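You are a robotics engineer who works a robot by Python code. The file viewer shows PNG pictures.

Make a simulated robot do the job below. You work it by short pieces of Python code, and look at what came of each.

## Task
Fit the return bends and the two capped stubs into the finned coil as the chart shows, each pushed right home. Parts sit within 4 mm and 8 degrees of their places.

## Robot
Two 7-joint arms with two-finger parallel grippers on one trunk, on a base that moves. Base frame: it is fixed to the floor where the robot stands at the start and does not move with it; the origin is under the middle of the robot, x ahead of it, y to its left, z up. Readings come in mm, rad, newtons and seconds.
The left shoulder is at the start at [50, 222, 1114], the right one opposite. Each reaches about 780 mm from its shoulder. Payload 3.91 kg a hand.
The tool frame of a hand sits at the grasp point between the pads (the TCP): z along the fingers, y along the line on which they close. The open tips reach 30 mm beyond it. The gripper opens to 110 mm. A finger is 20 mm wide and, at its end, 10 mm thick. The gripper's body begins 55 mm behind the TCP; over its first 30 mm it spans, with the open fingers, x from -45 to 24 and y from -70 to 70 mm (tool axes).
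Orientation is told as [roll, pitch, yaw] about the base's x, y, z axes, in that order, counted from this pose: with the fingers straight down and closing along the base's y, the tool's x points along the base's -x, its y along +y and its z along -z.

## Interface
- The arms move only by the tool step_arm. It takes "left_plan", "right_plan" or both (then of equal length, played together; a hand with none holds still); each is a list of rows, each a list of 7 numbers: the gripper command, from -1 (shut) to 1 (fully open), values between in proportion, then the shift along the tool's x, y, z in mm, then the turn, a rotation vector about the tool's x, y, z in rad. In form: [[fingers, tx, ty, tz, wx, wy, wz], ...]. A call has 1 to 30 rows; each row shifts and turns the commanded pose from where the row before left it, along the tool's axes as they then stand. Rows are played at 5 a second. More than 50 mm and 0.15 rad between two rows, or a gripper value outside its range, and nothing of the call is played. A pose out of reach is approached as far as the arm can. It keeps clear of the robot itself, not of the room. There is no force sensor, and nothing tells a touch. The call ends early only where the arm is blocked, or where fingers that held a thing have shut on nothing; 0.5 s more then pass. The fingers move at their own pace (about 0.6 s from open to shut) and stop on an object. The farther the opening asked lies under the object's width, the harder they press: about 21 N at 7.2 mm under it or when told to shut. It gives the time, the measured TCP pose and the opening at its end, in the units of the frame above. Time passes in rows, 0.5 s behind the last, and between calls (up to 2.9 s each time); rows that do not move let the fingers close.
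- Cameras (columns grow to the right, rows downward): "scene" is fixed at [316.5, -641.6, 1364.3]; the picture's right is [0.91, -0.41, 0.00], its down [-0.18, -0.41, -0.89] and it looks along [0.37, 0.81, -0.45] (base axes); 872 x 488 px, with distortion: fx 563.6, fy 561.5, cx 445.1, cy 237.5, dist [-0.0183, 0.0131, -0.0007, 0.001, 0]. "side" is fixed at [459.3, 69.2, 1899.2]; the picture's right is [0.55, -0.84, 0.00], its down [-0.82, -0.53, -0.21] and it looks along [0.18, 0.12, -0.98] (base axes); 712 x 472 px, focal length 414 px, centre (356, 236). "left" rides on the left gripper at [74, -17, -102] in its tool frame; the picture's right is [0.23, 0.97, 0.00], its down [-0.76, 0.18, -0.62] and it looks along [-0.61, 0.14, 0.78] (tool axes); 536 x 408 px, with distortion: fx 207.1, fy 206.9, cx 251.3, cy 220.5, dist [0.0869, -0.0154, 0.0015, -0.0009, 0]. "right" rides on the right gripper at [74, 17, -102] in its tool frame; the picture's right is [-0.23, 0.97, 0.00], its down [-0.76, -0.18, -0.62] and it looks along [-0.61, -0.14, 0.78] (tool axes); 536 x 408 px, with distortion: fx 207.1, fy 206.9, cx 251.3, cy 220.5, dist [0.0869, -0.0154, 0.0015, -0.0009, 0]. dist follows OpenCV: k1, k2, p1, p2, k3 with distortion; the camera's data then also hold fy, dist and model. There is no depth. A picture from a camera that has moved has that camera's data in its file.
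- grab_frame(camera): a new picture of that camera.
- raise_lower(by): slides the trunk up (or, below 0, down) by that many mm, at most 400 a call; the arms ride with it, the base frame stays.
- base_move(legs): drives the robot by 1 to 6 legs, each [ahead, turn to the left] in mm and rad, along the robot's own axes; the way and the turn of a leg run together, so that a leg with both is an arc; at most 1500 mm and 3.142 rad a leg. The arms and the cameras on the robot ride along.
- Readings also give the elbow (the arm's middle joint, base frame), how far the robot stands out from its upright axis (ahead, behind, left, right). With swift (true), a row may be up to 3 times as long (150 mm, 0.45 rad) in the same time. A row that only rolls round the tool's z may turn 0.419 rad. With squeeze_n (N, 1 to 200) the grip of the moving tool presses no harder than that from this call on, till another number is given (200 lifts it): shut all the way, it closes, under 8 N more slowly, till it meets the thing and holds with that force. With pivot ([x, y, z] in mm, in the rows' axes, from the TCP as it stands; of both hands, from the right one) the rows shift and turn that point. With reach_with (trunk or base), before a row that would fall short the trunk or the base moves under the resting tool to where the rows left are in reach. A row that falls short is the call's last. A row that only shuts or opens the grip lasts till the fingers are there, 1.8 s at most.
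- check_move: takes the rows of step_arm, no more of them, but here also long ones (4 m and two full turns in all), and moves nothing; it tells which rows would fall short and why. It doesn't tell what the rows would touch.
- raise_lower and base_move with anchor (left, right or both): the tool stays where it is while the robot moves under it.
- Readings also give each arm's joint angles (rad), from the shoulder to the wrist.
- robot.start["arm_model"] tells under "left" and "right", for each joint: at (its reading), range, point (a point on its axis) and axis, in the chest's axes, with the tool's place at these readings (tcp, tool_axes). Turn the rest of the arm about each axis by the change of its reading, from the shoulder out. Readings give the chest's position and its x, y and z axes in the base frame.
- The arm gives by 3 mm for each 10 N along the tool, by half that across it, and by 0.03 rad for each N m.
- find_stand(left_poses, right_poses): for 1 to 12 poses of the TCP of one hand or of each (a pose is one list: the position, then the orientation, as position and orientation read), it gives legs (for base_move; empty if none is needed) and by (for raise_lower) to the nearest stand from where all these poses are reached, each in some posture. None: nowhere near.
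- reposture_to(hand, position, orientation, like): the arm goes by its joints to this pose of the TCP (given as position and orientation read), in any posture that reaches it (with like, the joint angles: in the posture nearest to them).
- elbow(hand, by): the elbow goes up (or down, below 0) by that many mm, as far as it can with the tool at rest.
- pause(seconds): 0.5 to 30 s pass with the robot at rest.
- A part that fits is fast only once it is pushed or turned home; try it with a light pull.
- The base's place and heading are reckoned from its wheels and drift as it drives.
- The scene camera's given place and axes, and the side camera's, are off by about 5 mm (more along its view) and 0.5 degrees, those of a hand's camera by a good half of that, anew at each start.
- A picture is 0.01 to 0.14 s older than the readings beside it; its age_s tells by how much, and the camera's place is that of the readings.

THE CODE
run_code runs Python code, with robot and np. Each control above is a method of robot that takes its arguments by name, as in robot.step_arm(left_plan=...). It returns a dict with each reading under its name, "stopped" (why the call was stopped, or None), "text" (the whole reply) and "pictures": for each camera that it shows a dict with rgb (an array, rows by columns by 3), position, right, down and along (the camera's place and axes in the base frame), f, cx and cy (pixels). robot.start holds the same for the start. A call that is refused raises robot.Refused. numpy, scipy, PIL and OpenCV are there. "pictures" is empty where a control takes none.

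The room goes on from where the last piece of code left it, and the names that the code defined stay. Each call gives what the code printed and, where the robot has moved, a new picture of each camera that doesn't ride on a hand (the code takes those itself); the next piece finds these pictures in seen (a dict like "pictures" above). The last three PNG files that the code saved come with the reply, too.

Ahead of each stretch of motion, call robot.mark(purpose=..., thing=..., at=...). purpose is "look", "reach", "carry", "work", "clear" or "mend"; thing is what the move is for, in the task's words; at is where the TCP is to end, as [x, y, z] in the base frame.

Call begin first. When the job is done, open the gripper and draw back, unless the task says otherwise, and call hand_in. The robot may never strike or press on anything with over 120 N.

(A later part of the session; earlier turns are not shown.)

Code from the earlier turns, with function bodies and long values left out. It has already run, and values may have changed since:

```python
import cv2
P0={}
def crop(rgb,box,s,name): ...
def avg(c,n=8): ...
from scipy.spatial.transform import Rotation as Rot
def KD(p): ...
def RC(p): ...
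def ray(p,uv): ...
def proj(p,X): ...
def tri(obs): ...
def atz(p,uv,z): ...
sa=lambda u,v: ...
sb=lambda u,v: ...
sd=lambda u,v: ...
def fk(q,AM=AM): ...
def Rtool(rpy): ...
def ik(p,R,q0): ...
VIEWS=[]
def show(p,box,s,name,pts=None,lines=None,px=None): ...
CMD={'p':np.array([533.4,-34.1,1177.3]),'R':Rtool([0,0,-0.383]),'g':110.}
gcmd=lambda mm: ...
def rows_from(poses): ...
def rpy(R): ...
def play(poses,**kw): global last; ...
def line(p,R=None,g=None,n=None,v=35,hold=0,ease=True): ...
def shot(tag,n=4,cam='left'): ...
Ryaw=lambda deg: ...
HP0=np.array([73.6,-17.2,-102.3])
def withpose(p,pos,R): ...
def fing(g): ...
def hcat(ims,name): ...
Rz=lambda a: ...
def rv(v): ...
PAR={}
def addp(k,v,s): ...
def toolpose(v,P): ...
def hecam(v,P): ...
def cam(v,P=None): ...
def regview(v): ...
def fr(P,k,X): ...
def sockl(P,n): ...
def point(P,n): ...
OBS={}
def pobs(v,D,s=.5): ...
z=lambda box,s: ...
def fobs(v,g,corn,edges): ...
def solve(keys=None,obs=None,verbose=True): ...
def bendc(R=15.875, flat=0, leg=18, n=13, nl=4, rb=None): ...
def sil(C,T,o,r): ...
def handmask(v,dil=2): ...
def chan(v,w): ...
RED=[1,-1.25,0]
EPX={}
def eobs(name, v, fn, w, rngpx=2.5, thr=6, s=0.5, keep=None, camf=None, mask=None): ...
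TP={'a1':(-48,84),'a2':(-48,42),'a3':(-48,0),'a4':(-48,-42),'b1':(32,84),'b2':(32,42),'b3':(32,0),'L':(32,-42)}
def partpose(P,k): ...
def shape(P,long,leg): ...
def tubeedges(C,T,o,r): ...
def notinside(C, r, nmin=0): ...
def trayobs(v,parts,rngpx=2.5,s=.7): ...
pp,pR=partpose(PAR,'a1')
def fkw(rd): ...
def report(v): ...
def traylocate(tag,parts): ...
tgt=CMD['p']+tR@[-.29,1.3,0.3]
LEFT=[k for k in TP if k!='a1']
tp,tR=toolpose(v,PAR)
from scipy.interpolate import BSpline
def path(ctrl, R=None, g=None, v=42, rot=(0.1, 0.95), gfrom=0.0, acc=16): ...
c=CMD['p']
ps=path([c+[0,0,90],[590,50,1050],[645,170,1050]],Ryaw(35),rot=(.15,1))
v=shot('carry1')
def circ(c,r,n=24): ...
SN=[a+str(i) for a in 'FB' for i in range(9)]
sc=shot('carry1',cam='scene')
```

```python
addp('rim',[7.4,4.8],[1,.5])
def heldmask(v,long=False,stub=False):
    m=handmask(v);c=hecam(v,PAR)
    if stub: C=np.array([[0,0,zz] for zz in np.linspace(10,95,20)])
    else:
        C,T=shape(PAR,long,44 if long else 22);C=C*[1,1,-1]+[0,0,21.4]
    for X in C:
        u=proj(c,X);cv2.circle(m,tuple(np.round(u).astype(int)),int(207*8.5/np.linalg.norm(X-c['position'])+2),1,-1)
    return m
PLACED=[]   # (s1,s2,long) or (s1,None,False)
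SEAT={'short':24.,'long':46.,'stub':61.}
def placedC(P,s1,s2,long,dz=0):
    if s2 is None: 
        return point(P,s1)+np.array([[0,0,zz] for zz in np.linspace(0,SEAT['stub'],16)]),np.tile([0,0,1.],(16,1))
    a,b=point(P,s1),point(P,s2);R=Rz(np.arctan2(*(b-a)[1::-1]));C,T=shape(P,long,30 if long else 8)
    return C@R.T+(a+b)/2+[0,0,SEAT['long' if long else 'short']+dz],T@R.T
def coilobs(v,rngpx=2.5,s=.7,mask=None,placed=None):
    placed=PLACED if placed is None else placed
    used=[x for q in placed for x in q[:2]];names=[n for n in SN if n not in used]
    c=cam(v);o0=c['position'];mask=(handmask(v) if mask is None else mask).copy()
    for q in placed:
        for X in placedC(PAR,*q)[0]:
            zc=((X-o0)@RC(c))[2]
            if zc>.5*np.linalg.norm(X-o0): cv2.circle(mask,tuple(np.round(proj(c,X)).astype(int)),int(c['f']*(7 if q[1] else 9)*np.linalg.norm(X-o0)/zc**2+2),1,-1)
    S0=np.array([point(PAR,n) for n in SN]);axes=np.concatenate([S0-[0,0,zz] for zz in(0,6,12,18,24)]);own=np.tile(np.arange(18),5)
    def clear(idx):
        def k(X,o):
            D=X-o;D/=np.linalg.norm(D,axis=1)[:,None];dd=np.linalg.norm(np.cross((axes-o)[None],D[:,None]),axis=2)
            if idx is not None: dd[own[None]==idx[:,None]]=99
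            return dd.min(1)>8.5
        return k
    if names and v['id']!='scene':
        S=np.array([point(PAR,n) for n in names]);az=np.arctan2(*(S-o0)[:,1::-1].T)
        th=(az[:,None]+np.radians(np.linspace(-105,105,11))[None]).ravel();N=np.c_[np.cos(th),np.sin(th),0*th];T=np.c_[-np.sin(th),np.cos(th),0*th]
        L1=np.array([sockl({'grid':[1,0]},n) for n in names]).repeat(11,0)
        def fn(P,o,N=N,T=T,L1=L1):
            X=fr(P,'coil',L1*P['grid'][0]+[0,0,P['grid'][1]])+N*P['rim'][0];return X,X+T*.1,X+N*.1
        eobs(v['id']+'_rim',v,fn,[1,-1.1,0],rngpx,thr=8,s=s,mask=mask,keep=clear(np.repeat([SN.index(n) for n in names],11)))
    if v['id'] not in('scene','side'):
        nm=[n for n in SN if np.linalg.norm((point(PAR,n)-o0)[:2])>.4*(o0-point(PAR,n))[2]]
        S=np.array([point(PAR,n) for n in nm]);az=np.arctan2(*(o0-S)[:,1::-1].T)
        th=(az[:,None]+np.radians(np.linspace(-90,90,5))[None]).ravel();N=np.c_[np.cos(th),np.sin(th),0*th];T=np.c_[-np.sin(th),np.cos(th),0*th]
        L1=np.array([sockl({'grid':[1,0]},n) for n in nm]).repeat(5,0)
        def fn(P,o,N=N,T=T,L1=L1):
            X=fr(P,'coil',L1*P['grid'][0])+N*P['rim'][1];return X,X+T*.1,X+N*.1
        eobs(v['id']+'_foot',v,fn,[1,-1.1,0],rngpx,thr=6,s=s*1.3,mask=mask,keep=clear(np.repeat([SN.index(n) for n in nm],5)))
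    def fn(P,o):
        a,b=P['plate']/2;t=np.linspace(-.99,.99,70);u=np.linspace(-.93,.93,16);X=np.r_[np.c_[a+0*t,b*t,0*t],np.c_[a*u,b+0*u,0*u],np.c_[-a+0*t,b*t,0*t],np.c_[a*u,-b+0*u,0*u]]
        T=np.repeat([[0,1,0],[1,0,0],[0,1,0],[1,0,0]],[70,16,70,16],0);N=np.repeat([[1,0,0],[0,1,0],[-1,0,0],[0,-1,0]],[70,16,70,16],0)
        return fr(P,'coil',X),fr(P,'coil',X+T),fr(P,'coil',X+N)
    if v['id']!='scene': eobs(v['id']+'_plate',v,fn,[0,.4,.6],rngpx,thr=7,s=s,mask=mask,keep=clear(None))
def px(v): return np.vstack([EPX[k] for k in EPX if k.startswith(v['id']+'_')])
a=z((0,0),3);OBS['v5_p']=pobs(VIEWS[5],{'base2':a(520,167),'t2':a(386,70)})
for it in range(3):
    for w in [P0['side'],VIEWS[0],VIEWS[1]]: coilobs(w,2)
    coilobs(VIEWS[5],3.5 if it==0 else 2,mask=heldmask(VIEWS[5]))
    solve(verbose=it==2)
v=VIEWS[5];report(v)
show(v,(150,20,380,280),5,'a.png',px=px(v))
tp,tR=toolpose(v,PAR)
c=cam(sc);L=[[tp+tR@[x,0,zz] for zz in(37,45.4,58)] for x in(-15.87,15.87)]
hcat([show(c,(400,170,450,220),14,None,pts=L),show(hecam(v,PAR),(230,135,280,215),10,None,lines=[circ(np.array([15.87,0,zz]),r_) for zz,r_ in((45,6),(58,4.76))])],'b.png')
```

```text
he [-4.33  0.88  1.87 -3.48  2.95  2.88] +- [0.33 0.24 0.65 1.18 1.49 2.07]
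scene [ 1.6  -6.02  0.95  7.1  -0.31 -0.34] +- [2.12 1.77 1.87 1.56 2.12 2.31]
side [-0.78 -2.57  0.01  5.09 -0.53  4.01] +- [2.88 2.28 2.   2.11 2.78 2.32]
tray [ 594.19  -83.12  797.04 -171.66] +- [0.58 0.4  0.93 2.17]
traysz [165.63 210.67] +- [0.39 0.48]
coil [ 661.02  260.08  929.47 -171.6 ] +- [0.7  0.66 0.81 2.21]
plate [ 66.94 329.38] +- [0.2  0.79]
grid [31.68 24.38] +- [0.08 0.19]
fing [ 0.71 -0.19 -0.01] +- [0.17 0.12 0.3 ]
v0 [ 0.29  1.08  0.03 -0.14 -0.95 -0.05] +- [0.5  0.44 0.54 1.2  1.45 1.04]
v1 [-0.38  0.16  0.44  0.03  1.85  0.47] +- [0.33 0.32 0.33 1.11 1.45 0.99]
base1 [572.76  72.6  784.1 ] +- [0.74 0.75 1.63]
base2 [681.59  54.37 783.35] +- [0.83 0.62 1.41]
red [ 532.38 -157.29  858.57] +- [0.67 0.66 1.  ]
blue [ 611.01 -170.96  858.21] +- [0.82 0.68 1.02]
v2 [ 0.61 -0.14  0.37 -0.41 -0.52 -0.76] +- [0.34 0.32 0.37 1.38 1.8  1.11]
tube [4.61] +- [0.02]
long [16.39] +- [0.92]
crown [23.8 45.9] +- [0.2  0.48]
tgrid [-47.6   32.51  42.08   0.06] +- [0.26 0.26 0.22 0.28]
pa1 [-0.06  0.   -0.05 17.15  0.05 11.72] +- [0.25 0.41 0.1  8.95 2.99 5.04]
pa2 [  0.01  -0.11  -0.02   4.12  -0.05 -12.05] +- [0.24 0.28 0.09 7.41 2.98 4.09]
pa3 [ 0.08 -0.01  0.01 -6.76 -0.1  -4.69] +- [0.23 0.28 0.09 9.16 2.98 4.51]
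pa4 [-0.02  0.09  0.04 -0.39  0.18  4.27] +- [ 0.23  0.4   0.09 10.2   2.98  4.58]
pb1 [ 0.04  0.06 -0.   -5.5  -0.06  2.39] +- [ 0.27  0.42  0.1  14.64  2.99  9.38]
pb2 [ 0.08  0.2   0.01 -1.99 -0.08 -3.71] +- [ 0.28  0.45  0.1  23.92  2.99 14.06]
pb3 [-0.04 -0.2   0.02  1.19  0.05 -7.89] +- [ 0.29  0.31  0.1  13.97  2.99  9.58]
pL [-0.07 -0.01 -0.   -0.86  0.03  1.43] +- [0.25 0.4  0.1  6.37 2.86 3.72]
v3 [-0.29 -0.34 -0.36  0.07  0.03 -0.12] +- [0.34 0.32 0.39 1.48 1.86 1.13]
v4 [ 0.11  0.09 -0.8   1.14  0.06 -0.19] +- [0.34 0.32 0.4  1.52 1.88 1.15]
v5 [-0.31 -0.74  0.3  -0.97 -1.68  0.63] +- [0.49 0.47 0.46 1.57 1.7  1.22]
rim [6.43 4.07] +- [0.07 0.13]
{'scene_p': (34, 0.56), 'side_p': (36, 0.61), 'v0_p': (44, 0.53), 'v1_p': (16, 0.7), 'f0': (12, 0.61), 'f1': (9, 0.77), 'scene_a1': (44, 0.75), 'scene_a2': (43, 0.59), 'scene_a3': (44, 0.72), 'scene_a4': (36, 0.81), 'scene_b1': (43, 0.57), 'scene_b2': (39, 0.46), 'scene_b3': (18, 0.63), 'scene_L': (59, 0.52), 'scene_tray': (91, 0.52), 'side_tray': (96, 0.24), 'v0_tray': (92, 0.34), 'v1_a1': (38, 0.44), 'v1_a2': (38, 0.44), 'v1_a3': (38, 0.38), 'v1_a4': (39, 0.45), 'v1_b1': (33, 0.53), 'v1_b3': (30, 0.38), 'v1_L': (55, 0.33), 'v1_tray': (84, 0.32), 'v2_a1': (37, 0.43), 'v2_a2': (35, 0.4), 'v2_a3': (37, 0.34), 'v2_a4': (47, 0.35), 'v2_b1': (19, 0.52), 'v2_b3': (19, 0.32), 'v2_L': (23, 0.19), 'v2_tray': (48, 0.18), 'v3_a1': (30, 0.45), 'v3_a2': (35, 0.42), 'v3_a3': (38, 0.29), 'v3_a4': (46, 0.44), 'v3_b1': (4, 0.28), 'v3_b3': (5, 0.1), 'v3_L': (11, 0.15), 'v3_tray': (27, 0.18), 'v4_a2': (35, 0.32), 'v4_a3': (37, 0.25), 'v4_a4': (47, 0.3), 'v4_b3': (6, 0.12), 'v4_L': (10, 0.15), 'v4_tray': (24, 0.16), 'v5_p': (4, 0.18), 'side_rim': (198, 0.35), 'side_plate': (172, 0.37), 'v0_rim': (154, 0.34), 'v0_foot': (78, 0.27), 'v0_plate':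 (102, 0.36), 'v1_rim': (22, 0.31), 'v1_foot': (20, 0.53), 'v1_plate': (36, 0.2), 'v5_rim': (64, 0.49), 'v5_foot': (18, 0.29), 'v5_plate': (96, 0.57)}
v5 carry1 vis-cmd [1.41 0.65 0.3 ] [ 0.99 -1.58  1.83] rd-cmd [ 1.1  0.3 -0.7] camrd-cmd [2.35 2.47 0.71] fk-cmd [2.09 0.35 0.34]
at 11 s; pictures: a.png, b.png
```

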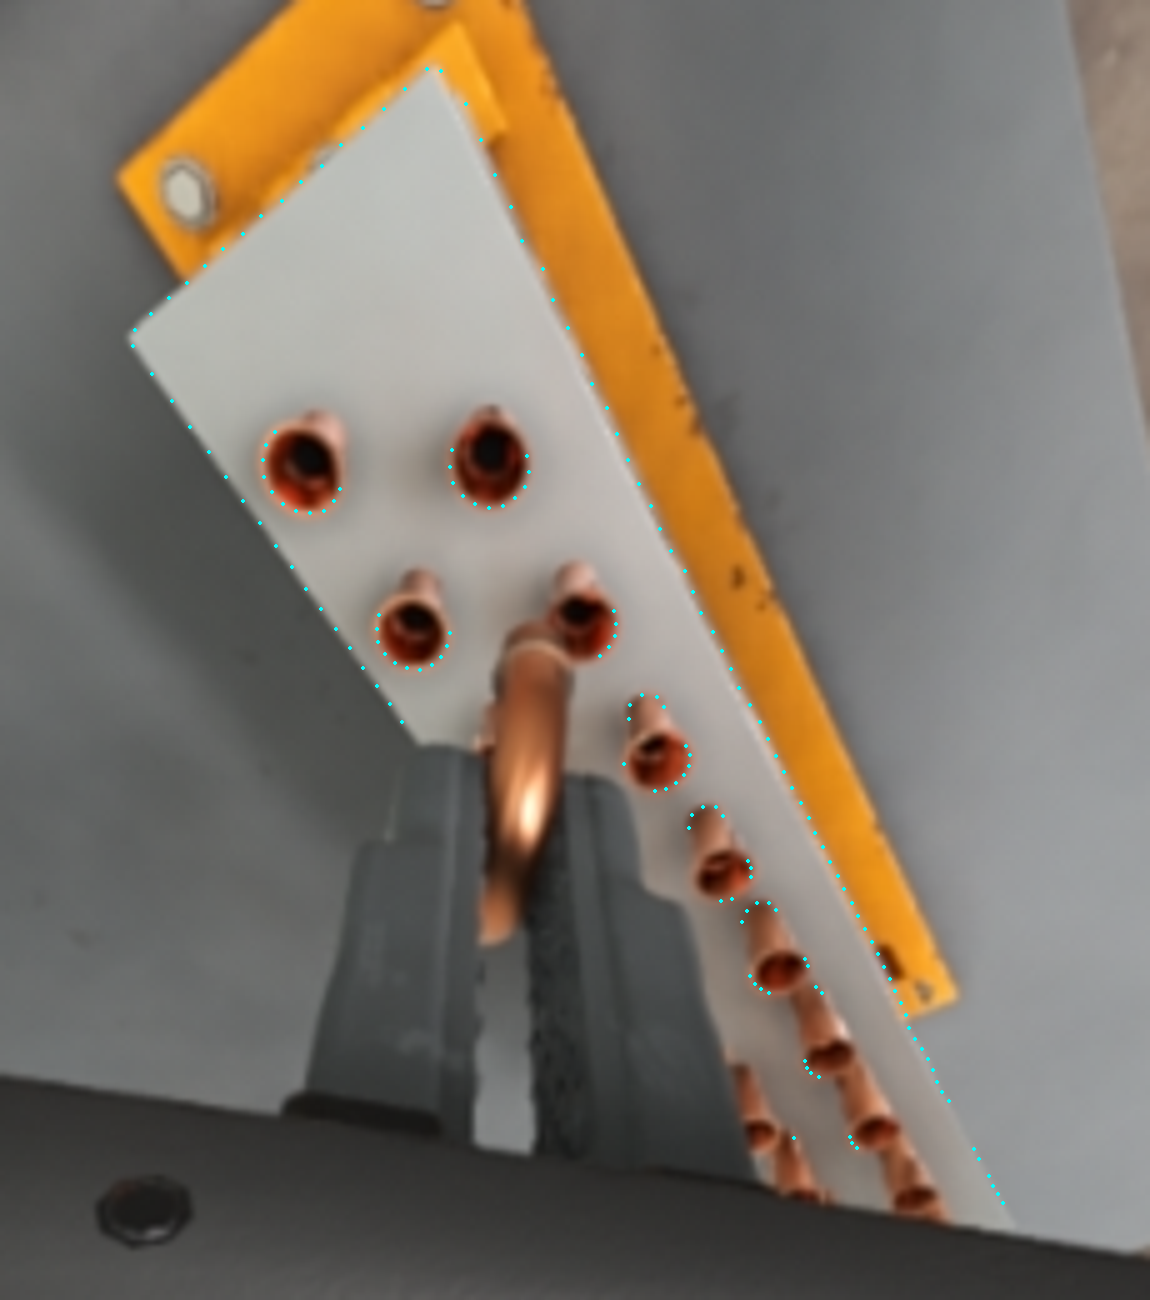

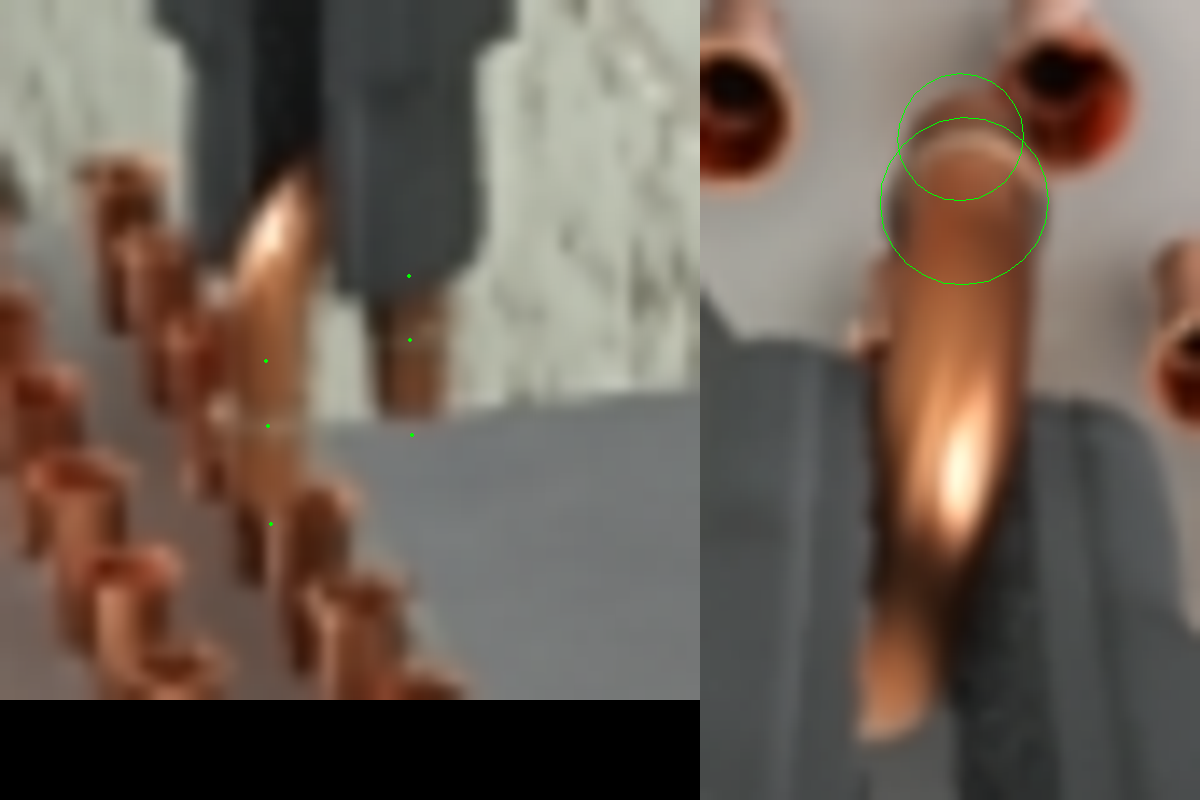

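```python
def target(s1,s2,near):
    a=point(PAR,s1)
    if s2 is None: return a,near
    b=point(PAR,s2);y=np.degrees(np.arctan2(*(b-a)[1::-1]));y=near+(y-near+90)%180-90
    return (a+b)/2,y
def coillocate(tag,held='short',placed=None):
    v=shot(tag);regview(v)
    m=handmask(v) if held is None else heldmask(v,held=='long',held=='stub');v['mask']=m
    for it in range(3):
        coilobs(v,3.5 if it==0 else 2,mask=m,placed=placed);solve([v['id']],[k for k in OBS if k.startswith(v['id']+'_')],verbose=False)
    print({k:(len(EPX[k]),round(float(np.sqrt(np.mean(OBS[k](PAR)**2))),2)) for k in OBS if k.startswith(v['id']+'_')})
    report(v);return v
M,yaw=target('B0','B1',80);print(M,yaw)
goal=M+[-1,-.5,62]
robot.mark(purpose='carry',thing='first short return bend',at=list(map(float,goal)))
play(path([goal+[-4,-20,33],goal],Ryaw(yaw),rot=(0,.95)))
v=coillocate('hovB01')
show(cam(v),(130,0,400,260),5,'a.png',px=px(v),lines=[circ(point(PAR,n),7) for n in('B0','B1')])
sc=shot('x',cam='scene');sc['id']='scene';show(sc,(370,140,450,220),12,'c.png')
```

```text
[692.11 359.19 953.85] 80.16824157005408
t 13.5 n 9 cmd [ 691.11  358.69 1015.85] meas-cmd [ 0.19 -1.69 -0.55] drot(mrad) [2.48 2.62 2.8 ] gap 8.9 chest 1175.6  
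{'v6_rim': (57, 0.9), 'v6_foot': (5, 0.35), 'v6_plate': (53, 0.75)}
v6 hovB01 vis-cmd [-0.32 -2.14  1.97] [0.87 5.29 2.44] rd-cmd [ 0.19 -1.69 -0.55] camrd-cmd [-0.03 -1.03  1.23] fk-cmd [ 0.19 -2.12  0.46]
at 13 s; pictures: scene, side, a.png, c.png
```

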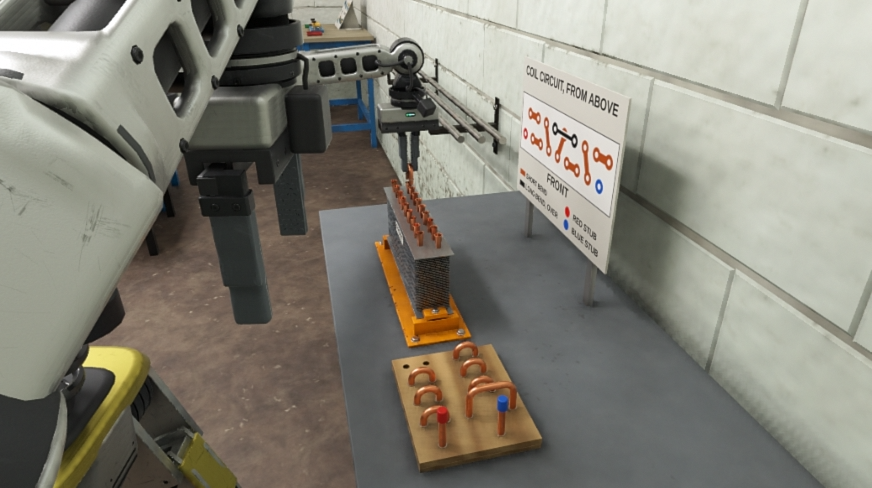

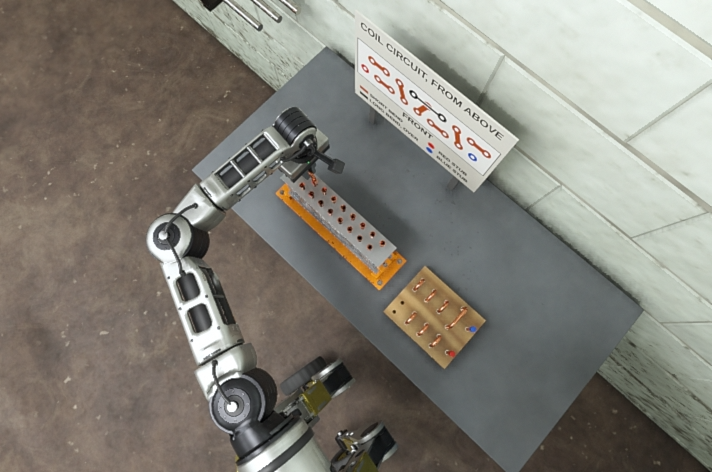

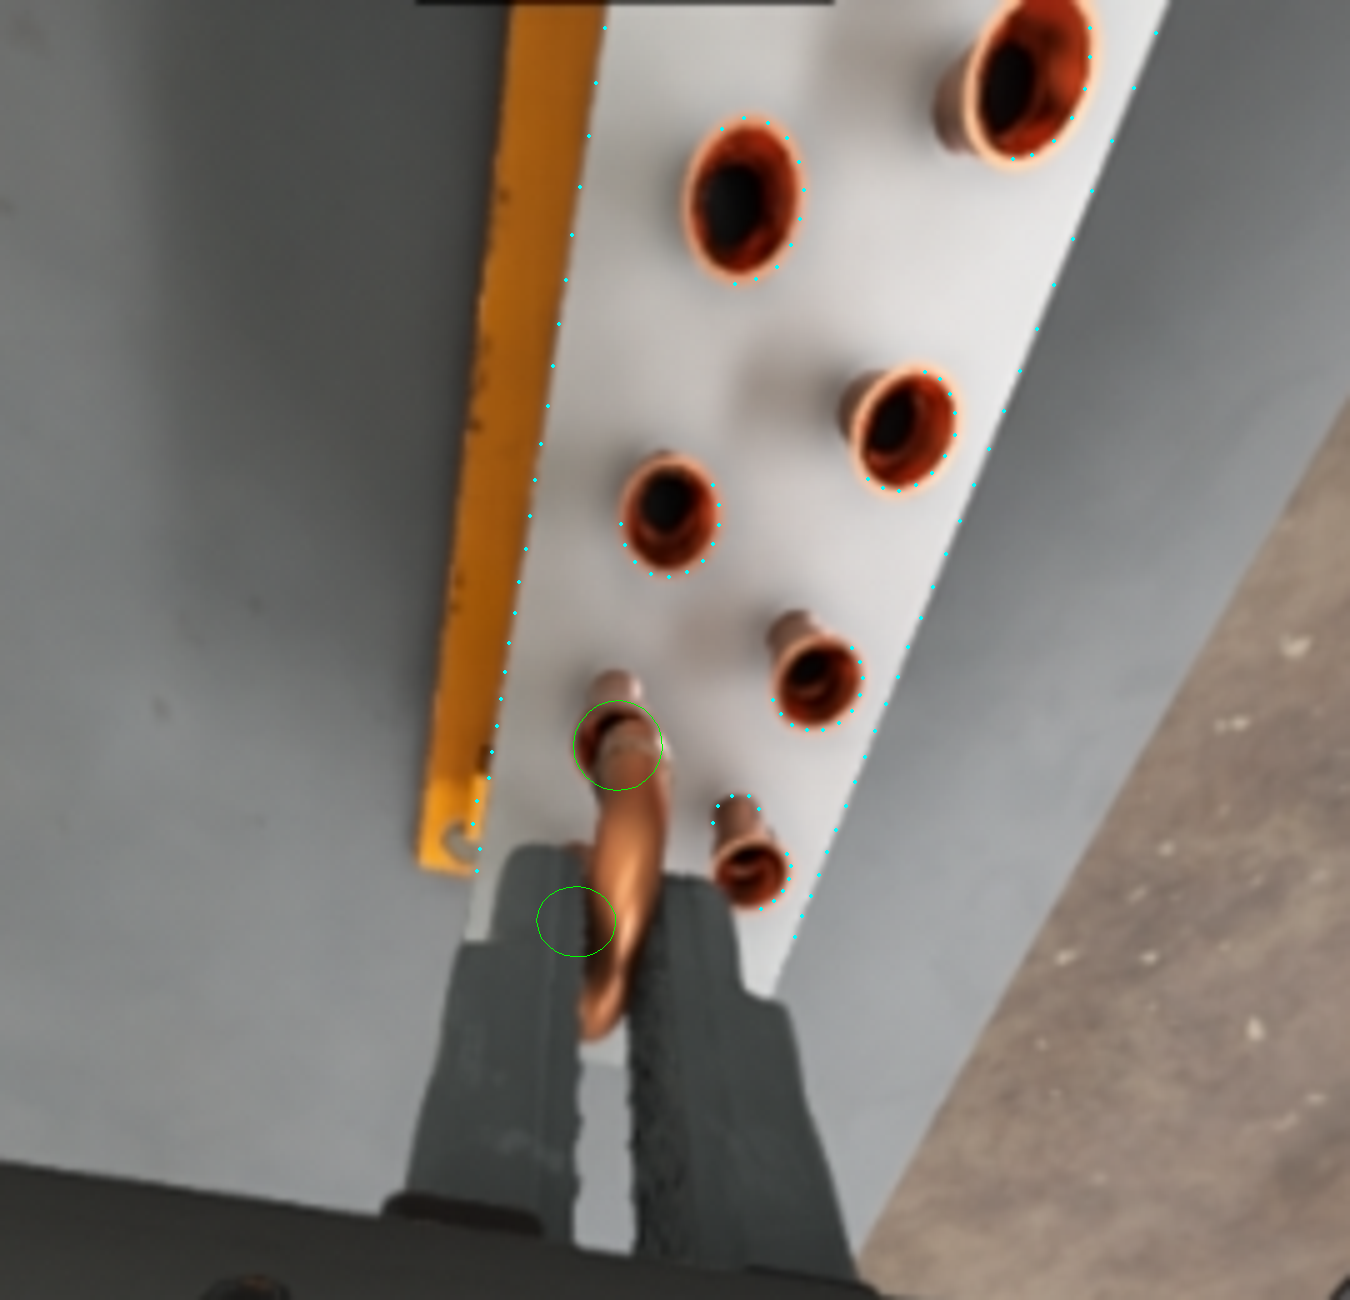

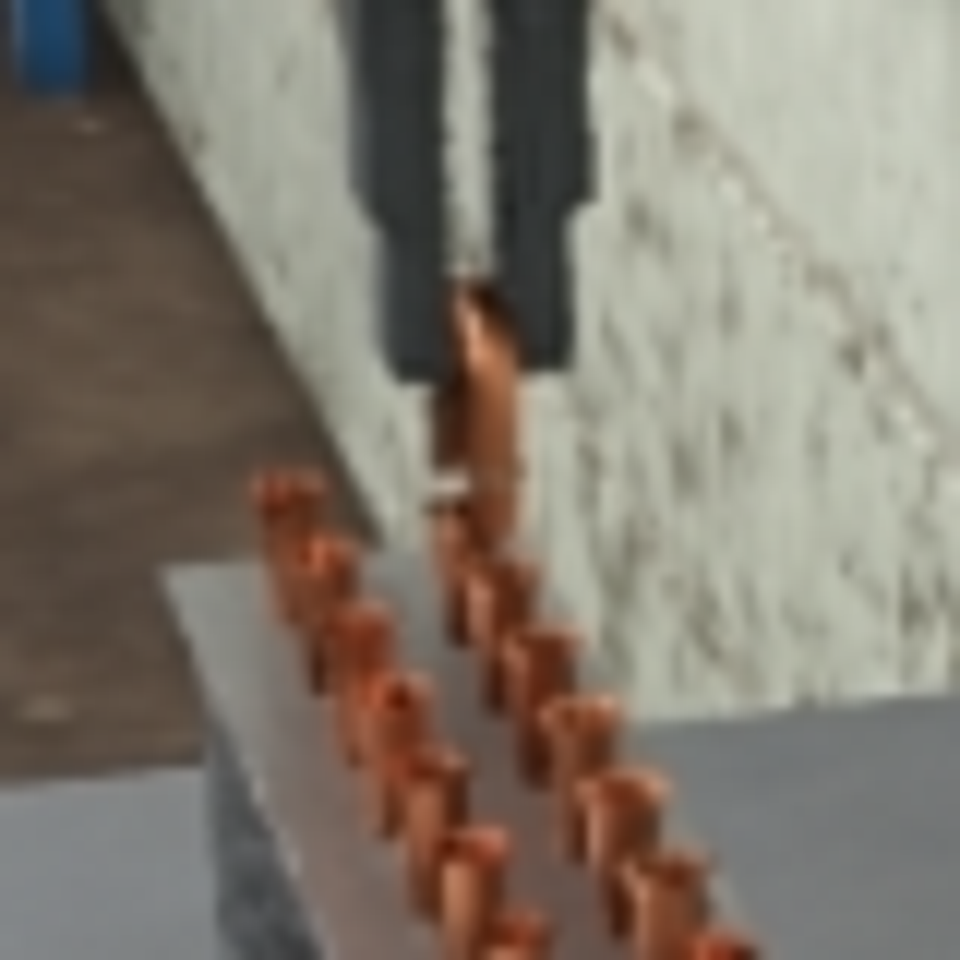

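```python
import inspect
addp('rin',[6.2,-.3],[.5,.5])   # inner radius mm, bias px
_coilobs=coilobs
def coilobs(v,rngpx=2.5,s=.7,mask=None,placed=None):
    _coilobs(v,rngpx,s,mask,placed)
    if v['id'] in('side','v0','v1'): return
    OBS.pop(v['id']+'_rim',None);EPX.pop(v['id']+'_rim',None)
    placed=PLACED if placed is None else placed
    used=[x for q in placed for x in q[:2]];c=cam(v);o0=c['position']
    names=[n for n in SN if n not in used and np.linalg.norm(point(PAR,n)-o0)<290]
    if not names: return
    mask=(handmask(v) if mask is None else mask).copy()
    for q in placed:
        for X in placedC(PAR,*q)[0]:
            zc=((X-o0)@RC(c))[2]
            if zc>.5*np.linalg.norm(X-o0): cv2.circle(mask,tuple(np.round(proj(c,X)).astype(int)),int(c['f']*(6 if q[1] else 8)*np.linalg.norm(X-o0)/zc**2+2),1,-1)
    th=np.tile(np.linspace(0,2*np.pi,17)[:-1],len(names));N=np.c_[np.cos(th),np.sin(th),0*th];T=np.c_[-np.sin(th),np.cos(th),0*th]
    L1=np.array([sockl({'grid':[1,0]},n) for n in names]).repeat(16,0)
    def fn(P,o):
        C=fr(P,'coil',L1*P['grid'][0]+[0,0,P['grid'][1]]);X=C+N*(P['rin'][0]+P['rin'][1]*((C-o)@RC(c))[:,2:]/207);return X,X+T*.1,X+N*.1
    eobs(v['id']+'_rin',v,fn,[0,-1,0],rngpx,thr=15,s=s*.7,mask=mask)
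for it in range(3):
    for w in VIEWS[5:7]: coilobs(w,2,mask=heldmask(w))
    solve(verbose=False)
def ps(*ks):
    for k in ks: print(k,PAR[k])
ps('he','coil','plate','grid','rin','rim','tray','crown','fing')
print({k:(len(EPX.get(k,[])),round(float(np.sqrt(np.mean(OBS[k](PAR)**2))),2)) for k in OBS if k[:2] in('v5','v6')})
for w in VIEWS: report(w)
v=VIEWS[6];tp,tR=toolpose(v,PAR)
print('sockets in tool',[tR.T@(point(PAR,n)-tp) for n in('B1','B0')])
gp,gR=toolpose(VIEWS[4],PAR);print('part in tool at grasp',gR.T@(partpose(PAR,'a1')[0]-gp))
def heldpose(P,k): d=P[k];return d[:3],rv(d[3:]/1000)@np.diag([1.,-1,-1])
def heldfit(v,p0,long=False,sig=(.5,.5,.5,30,10,8)):
    k='h'+v['id'];addp(k,list(p0)+[0,0,0],list(sig))
    def fn(P,o):
        p,R=heldpose(P,k);C,T=shape(P,long,26 if long else 4);return tubeedges(C@R.T+p,T@R.T,o,P['tube'][0])
    for it in range(2):
        p,R=heldpose(PAR,k);C=shape(PAR,long,26 if long else 4)[0]@R.T+p;ni=notinside(C,PAR['tube'][0])
        eobs('H'+v['id'],v,fn,RED,2,thr=7,s=.7,camf=hecam,mask=np.zeros((408,536),np.uint8),keep=lambda X,o:ni(X,o)&((X[:,0]>12)|((X[:,0]<-4)&(np.abs(X[:,1])<3.5))))
        solve([k],['H'+v['id']],verbose=it==1)
    OBS.pop('H'+v['id']);out=heldpose(PAR,k);PAR.pop(k);return out
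hp,hR=heldfit(v,gR.T@(partpose(PAR,'a1')[0]-gp));print('leg ends',[hp+hR@[x,0,-33] for x in(15.87,-15.87)])
hp5,hR5=heldfit(VIEWS[5],gR.T@(partpose(PAR,'a1')[0]-gp));print('leg ends',[hp5+hR5@[x,0,-33] for x in(15.87,-15.87)])
hcat([show(cam(v),(215,0,365,220),5,None,px=px(v)),show(hecam(v,PAR),(230,130,280,215),13,None,px=EPX['H'+v['id']],lines=[circ(hp+hR@[15.87,0,-zz],r_) for zz,r_ in((23,5.8),(33,4.6))])],'a.png')
```

```text
he [-4.31  0.79  1.85 -4.6   3.01  2.99]
coil [ 661.21  260.46  929.06 -171.75]
plate [ 66.66 329.65]
grid [31.73 24.68]
rin [ 6.33 -0.58]
rim [6.29 4.01]
tray [ 594.29  -82.97  796.58 -171.75]
crown [23.89 45.96]
fing [ 0.72 -0.19 -0.01]
{'v5_p': (0, 0.23), 'v5_foot': (18, 0.38), 'v5_plate': (97, 0.61), 'v6_foot': (5, 0.43), 'v6_plate': (53, 0.68), 'v5_rin': (113, 0.62), 'v6_rin': (86, 0.41)}
v0 stand vis-cmd [ 0.8   1.02 -0.59] [-0.64  0.45  1.02] rd-cmd [ 0.  -0.8 -0.6] camrd-cmd [ 1.    0.81 -0.38] fk-cmd [-0.35 -1.09 -0.41]
v1 in1 vis-cmd [ 1.43 -0.17  0.38] [3.35 1.38 1.24] rd-cmd [ 1.6 -0.7 -0.2] camrd-cmd [ 1.93 -0.02  0.57] fk-cmd [-0.13 -2.26 -0.24]
v2 hover1 vis-cmd [0.21 2.23 0.22] [ 3.51 -1.11  0.71] rd-cmd [-0.53  1.71 -0.6 ] camrd-cmd [-0.3   2.87  0.67] fk-cmd [-1.13  0.8  -0.37]
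v3 at1 vis-cmd [-0.24  0.88  0.77] [ 3.76 -0.48  0.3 ] rd-cmd [-0.17  0.88  0.77] camrd-cmd [0.25 1.33 1.92] fk-cmd [-1.88 -1.4   0.33]
v4 grip1 vis-cmd [-0.34  1.2   0.94] [-0.85 -0.56  0.41] rd-cmd [-1.08  0.45  1.56] camrd-cmd [0.15 1.53 2.3 ] fk-cmd [-1.41 -0.42  0.17]
v5 carry1 vis-cmd [1.62 0.63 0.51] [ 2.49 -1.97  1.19] rd-cmd [ 1.1  0.3 -0.7] camrd-cmd [2.35 2.47 0.71] fk-cmd [2.09 0.35 0.34]
v6 hovB01 vis-cmd [-0.19 -1.61  1.1 ] [1.34 4.04 2.44] rd-cmd [ 0.19 -1.69 -0.55] camrd-cmd [-0.03 -1.03  1.23] fk-cmd [ 0.19 -2.12  0.46]
sockets in tool [array([13.07, -1.21, 63.19]), array([-18.66,  -1.29,  63.21])]
part in tool at grasp [-0.05 -0.06 21.26]
hv6 [-0.01  0.14 21.24 22.12 -0.12  0.43] +- [ 0.4   0.29  0.46 19.38  9.8   7.86]
{'Hv6': (15, 0.47)}
leg ends [array([15.86, -0.59, 54.23]), array([-15.88,  -0.6 ,  54.23])]
hv5 [ 0.31 -0.05 21.24  4.15  2.58 -0.21] +- [ 0.48  0.29  0.5  20.19  9.96  7.87]
{'Hv5': (13, 1.32)}
leg ends [array([16.27, -0.19, 54.2 ]), array([-15.47,  -0.19,  54.28])]
at 13 s; pictures: a.png
```

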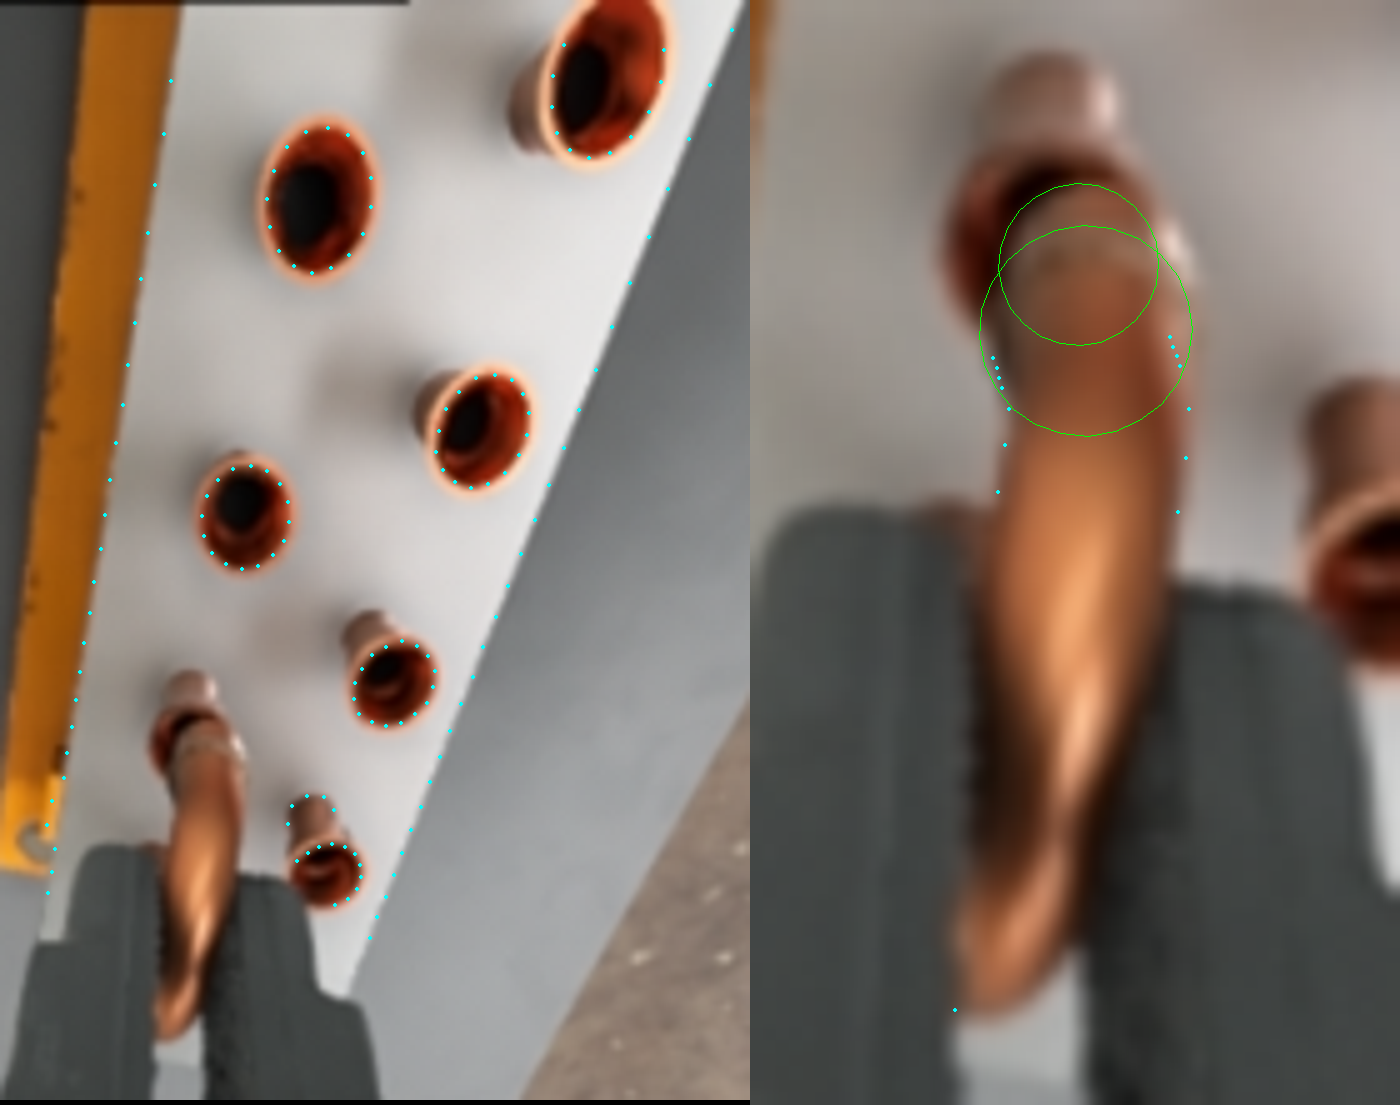

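```python
HELD=np.array([-.05,-.1,21.26]);LEG=33.
def err(v,M,leg=None):
    tp,tR=toolpose(v,PAR);e=M-(tp+tR@(HELD+[0,0,leg or LEG]));print('mouth - leg end (tool axes)',tR.T@e);return e
M,yaw=target('B0','B1',80);e=err(v,M)
goal=CMD['p']+e+[0,0,.5]
robot.mark(purpose='carry',thing='first short return bend',at=list(map(float,goal)))
R=CMD['R'];play([(goal+[0,0,5],R,0),(goal+[0,0,2],R,0),(goal,R,0)])
v=coillocate('mouth');e=err(v,M)
def closeup(v,names,name='a.png',extra=[]):
    sc=shot('x',cam='scene');sc['id']='scene';u=proj(cam(sc),np.mean([point(PAR,n) for n in names],0)+[0,0,12]).astype(int)
    hcat([show(cam(v),(205,105,305,225),7,None),show(sc,(u[0]-30,u[1]-38,u[0]+30,u[1]+32),12,None)]+extra,name);return sc
sc=closeup(v,['B0','B1'])
```

```text
mouth - leg end (tool axes) [-2.75 -1.15  8.94]
t 14.3 n 3 cmd [ 692.67  361.22 1007.41] meas-cmd [ 1.13 -0.02  1.29] drot(mrad) [2.65 3.6  0.8 ] gap 8.9 chest 1175.6  
{'v7_foot': (5, 0.39), 'v7_plate': (51, 0.59), 'v7_rin': (84, 0.37)}
v7 mouth vis-cmd [-0.26 -0.67  1.08] [1.38 5.15 1.18] rd-cmd [ 1.13 -0.02  1.29] camrd-cmd [ 0.66 -0.18  1.85] fk-cmd [ 0.31 -0.76  0.15]
mouth - leg end (tool axes) [ 0.91 -0.29  0.47]
at 14 s; pictures: scene, side, a.png
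```

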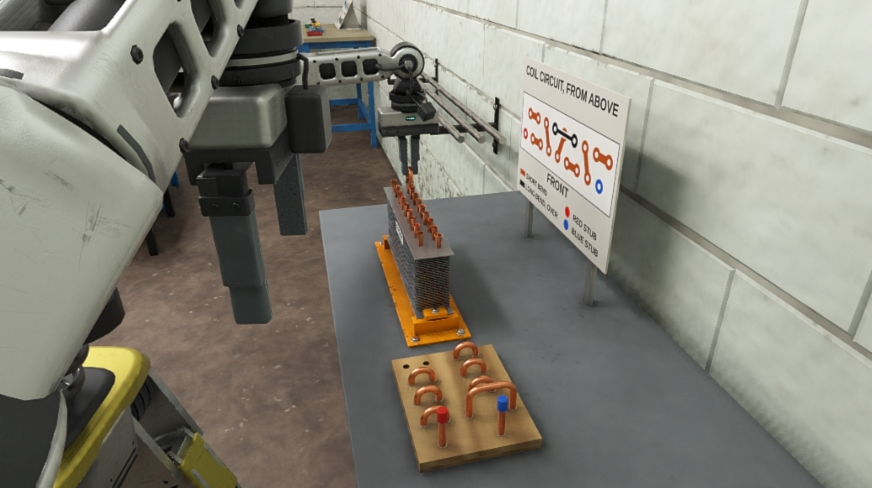

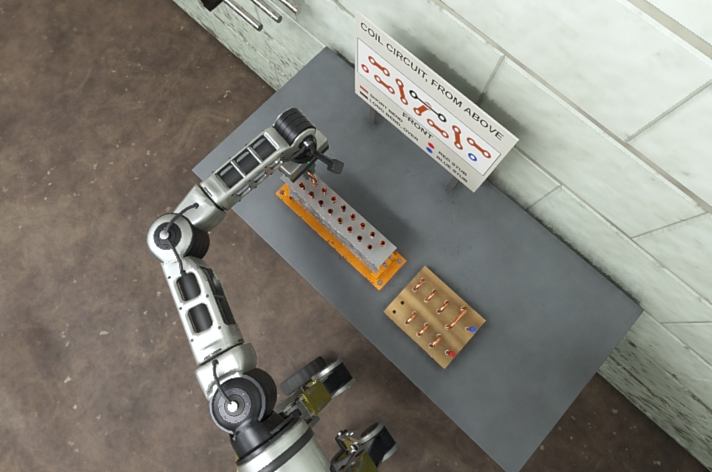

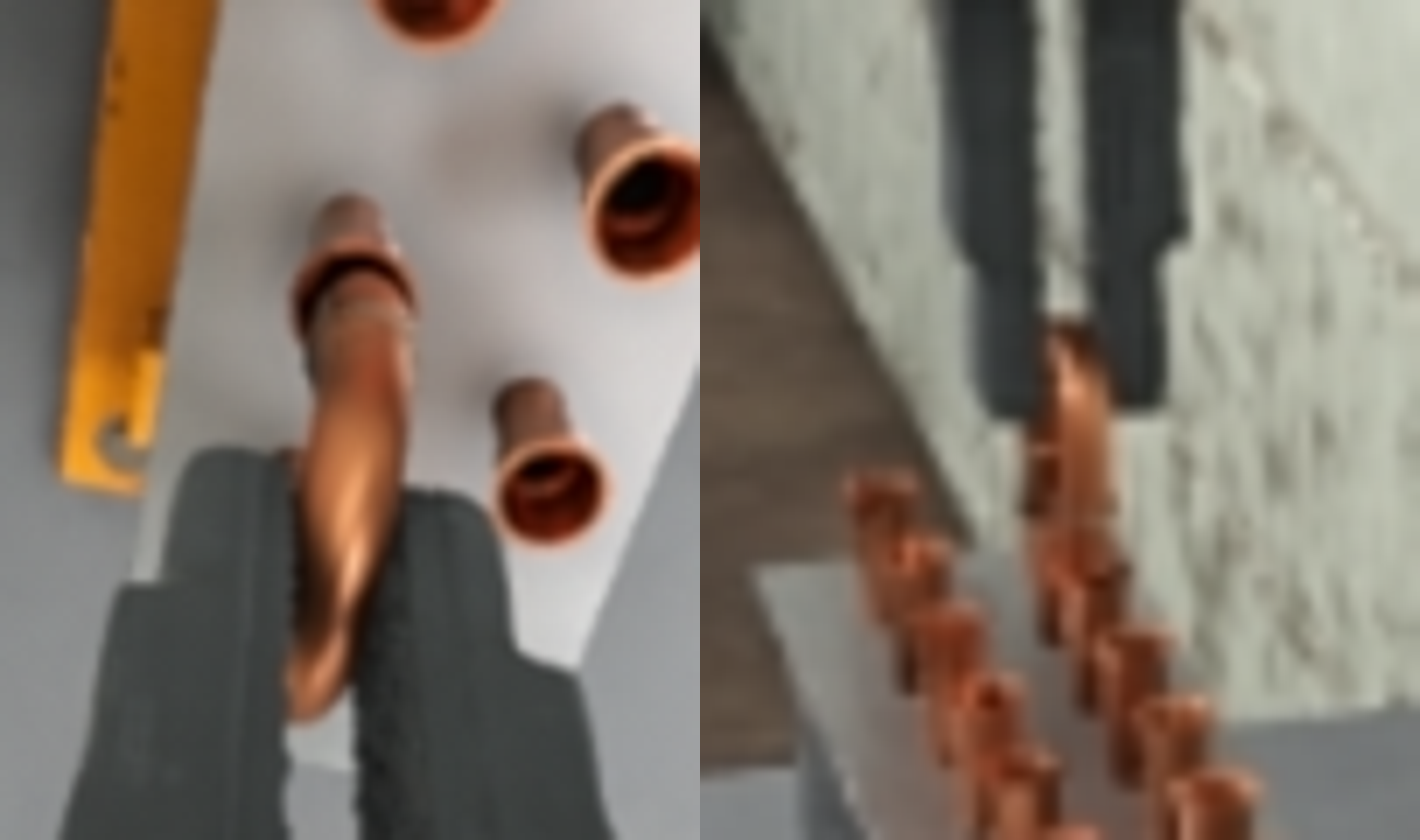

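```python
base=CMD['p']+e*[.8,.8,1]
robot.mark(purpose='work',thing='first short return bend',at=list(map(float,base-[0,0,11])))
play([(base-[0,0,dz],R,0) for dz in(0.5,3,6,9,11)])
v=coillocate('push11');e=err(v,M)
def slip(v,v0):
    # shift of the far end of the arc in the picture (px, downward)
    def prof(w): return chan(w,[1,-1,0])[196:222,247:252].mean(1)
    out=[]
    for w in(v0,v):
        p=prof(w);g=p[:-1]-p[1:];k=g.argmax();ii=np.arange(max(0,k-2),min(len(g),k+3));wt=np.clip(g[ii],0,None);out.append(196.5+(ii*wt).sum()/wt.sum())
    return out
print(slip(v,VIEWS[7]))
sc=closeup(v,['B0','B1'])
```

```text
t 15.6 n 5 cmd [692.78 360.46 995.93] meas-cmd [-0.58 -0.66  1.37] drot(mrad) [ 0.81 -1.16 -3.2 ] gap 8.9 chest 1175.6  
{'v8_foot': (5, 0.4), 'v8_plate': (50, 0.76), 'v8_rin': (83, 0.39)}
v8 push11 vis-cmd [-0.25 -0.8   2.28] [-1.21 -2.91 -0.66] rd-cmd [-0.58 -0.66  1.37] camrd-cmd [ 0.31 -0.81  2.47] fk-cmd [ 0.   -1.36  1.47]
mouth - leg end (tool axes) [-0.    0.39 -9.8 ]
[np.float64(207.37777777777777), np.float64(207.33070866141733)]
at 16 s; pictures: scene, side, a.png
```

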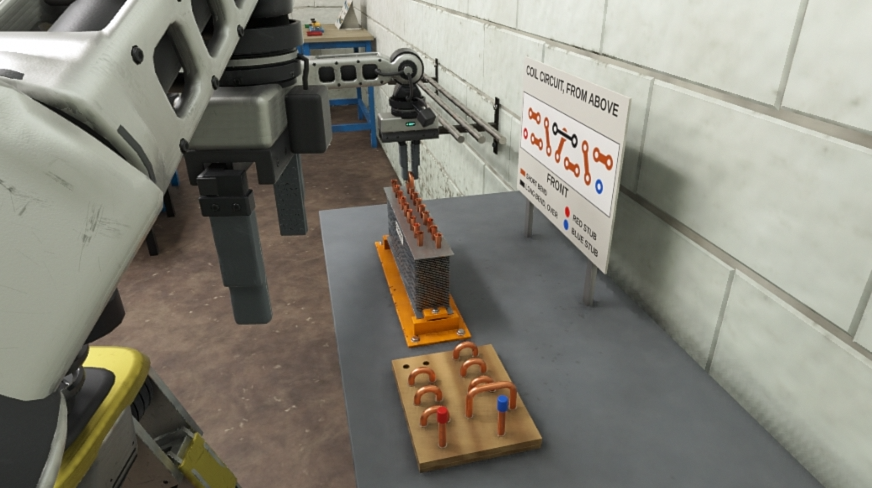

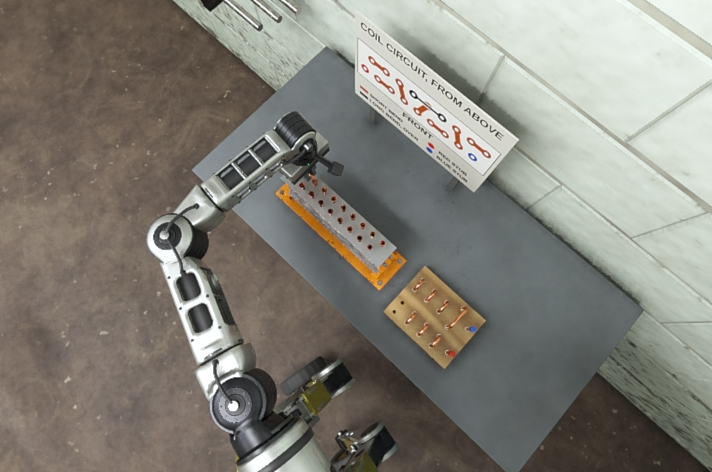

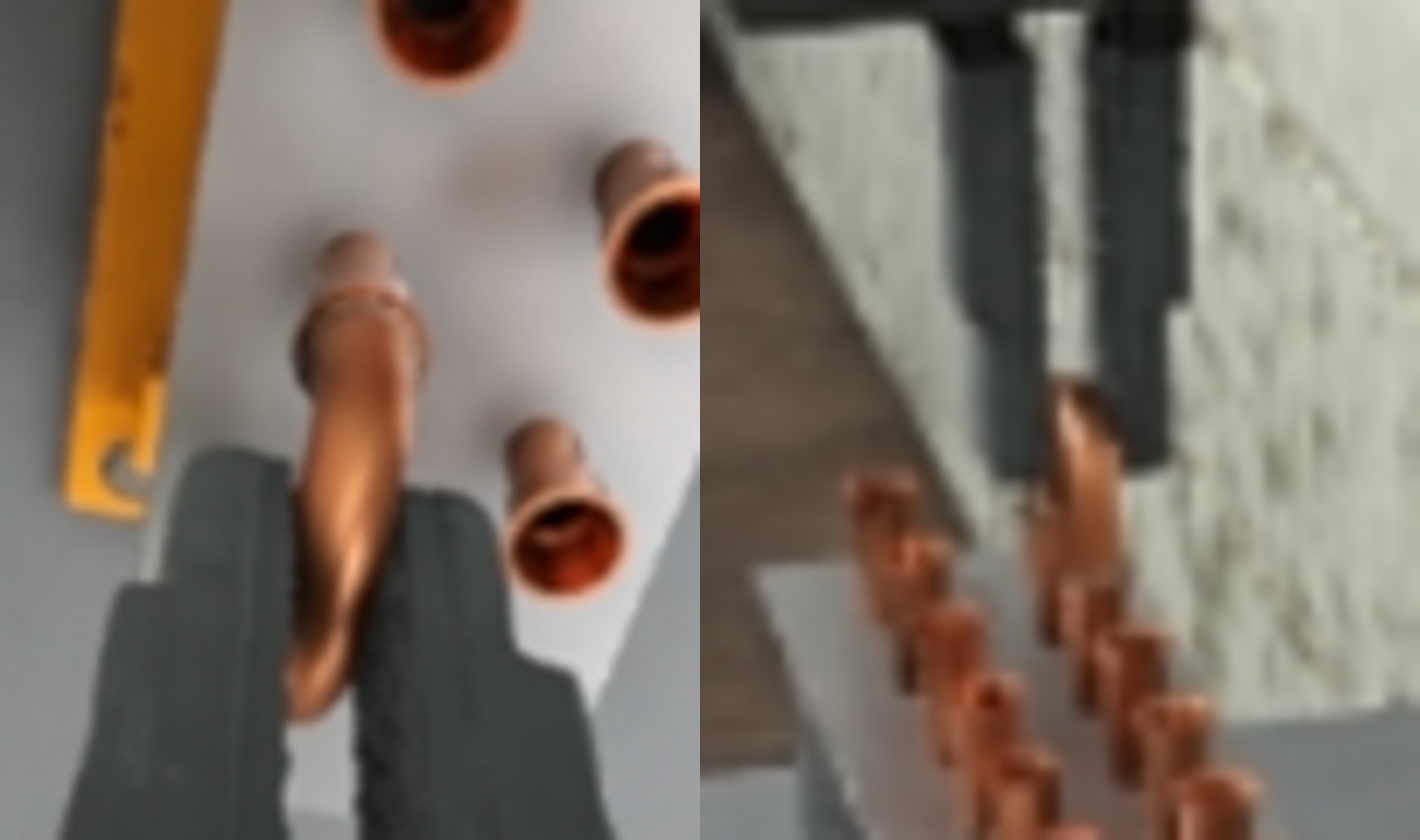

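```python
robot.mark(purpose='work',thing='first short return bend',at=list(map(float,base-[0,0,12])))
play([(base-[0,0,dz],R,0) for dz in(13.5,16,18)])
v=coillocate('push18');e=err(v,M);print(slip(v,VIEWS[7]))
sc=closeup(v,['B0','B1'])
```

```text
t 16.4 n 3 cmd [692.78 360.46 988.93] meas-cmd [-0.98 -0.56  8.17] drot(mrad) [-0.38 -8.05  0.8 ] gap 8.9 chest 1176.7  
{'v9_foot': (5, 0.42), 'v9_plate': (50, 0.76), 'v9_rin': (82, 0.4)}
v9 push18 vis-cmd [-0.73 -0.69  9.14] [-1.83 -7.22  0.77] rd-cmd [-0.98 -0.56  8.17] camrd-cmd [ 0.55 -0.34 10.14] fk-cmd [-0.81 -1.3   9.09]
mouth - leg end (tool axes) [ 0.03  0.09 -9.94]
[np.float64(207.37777777777777), np.float64(207.33137254901962)]
at 16 s; pictures: scene, side, a.png
```

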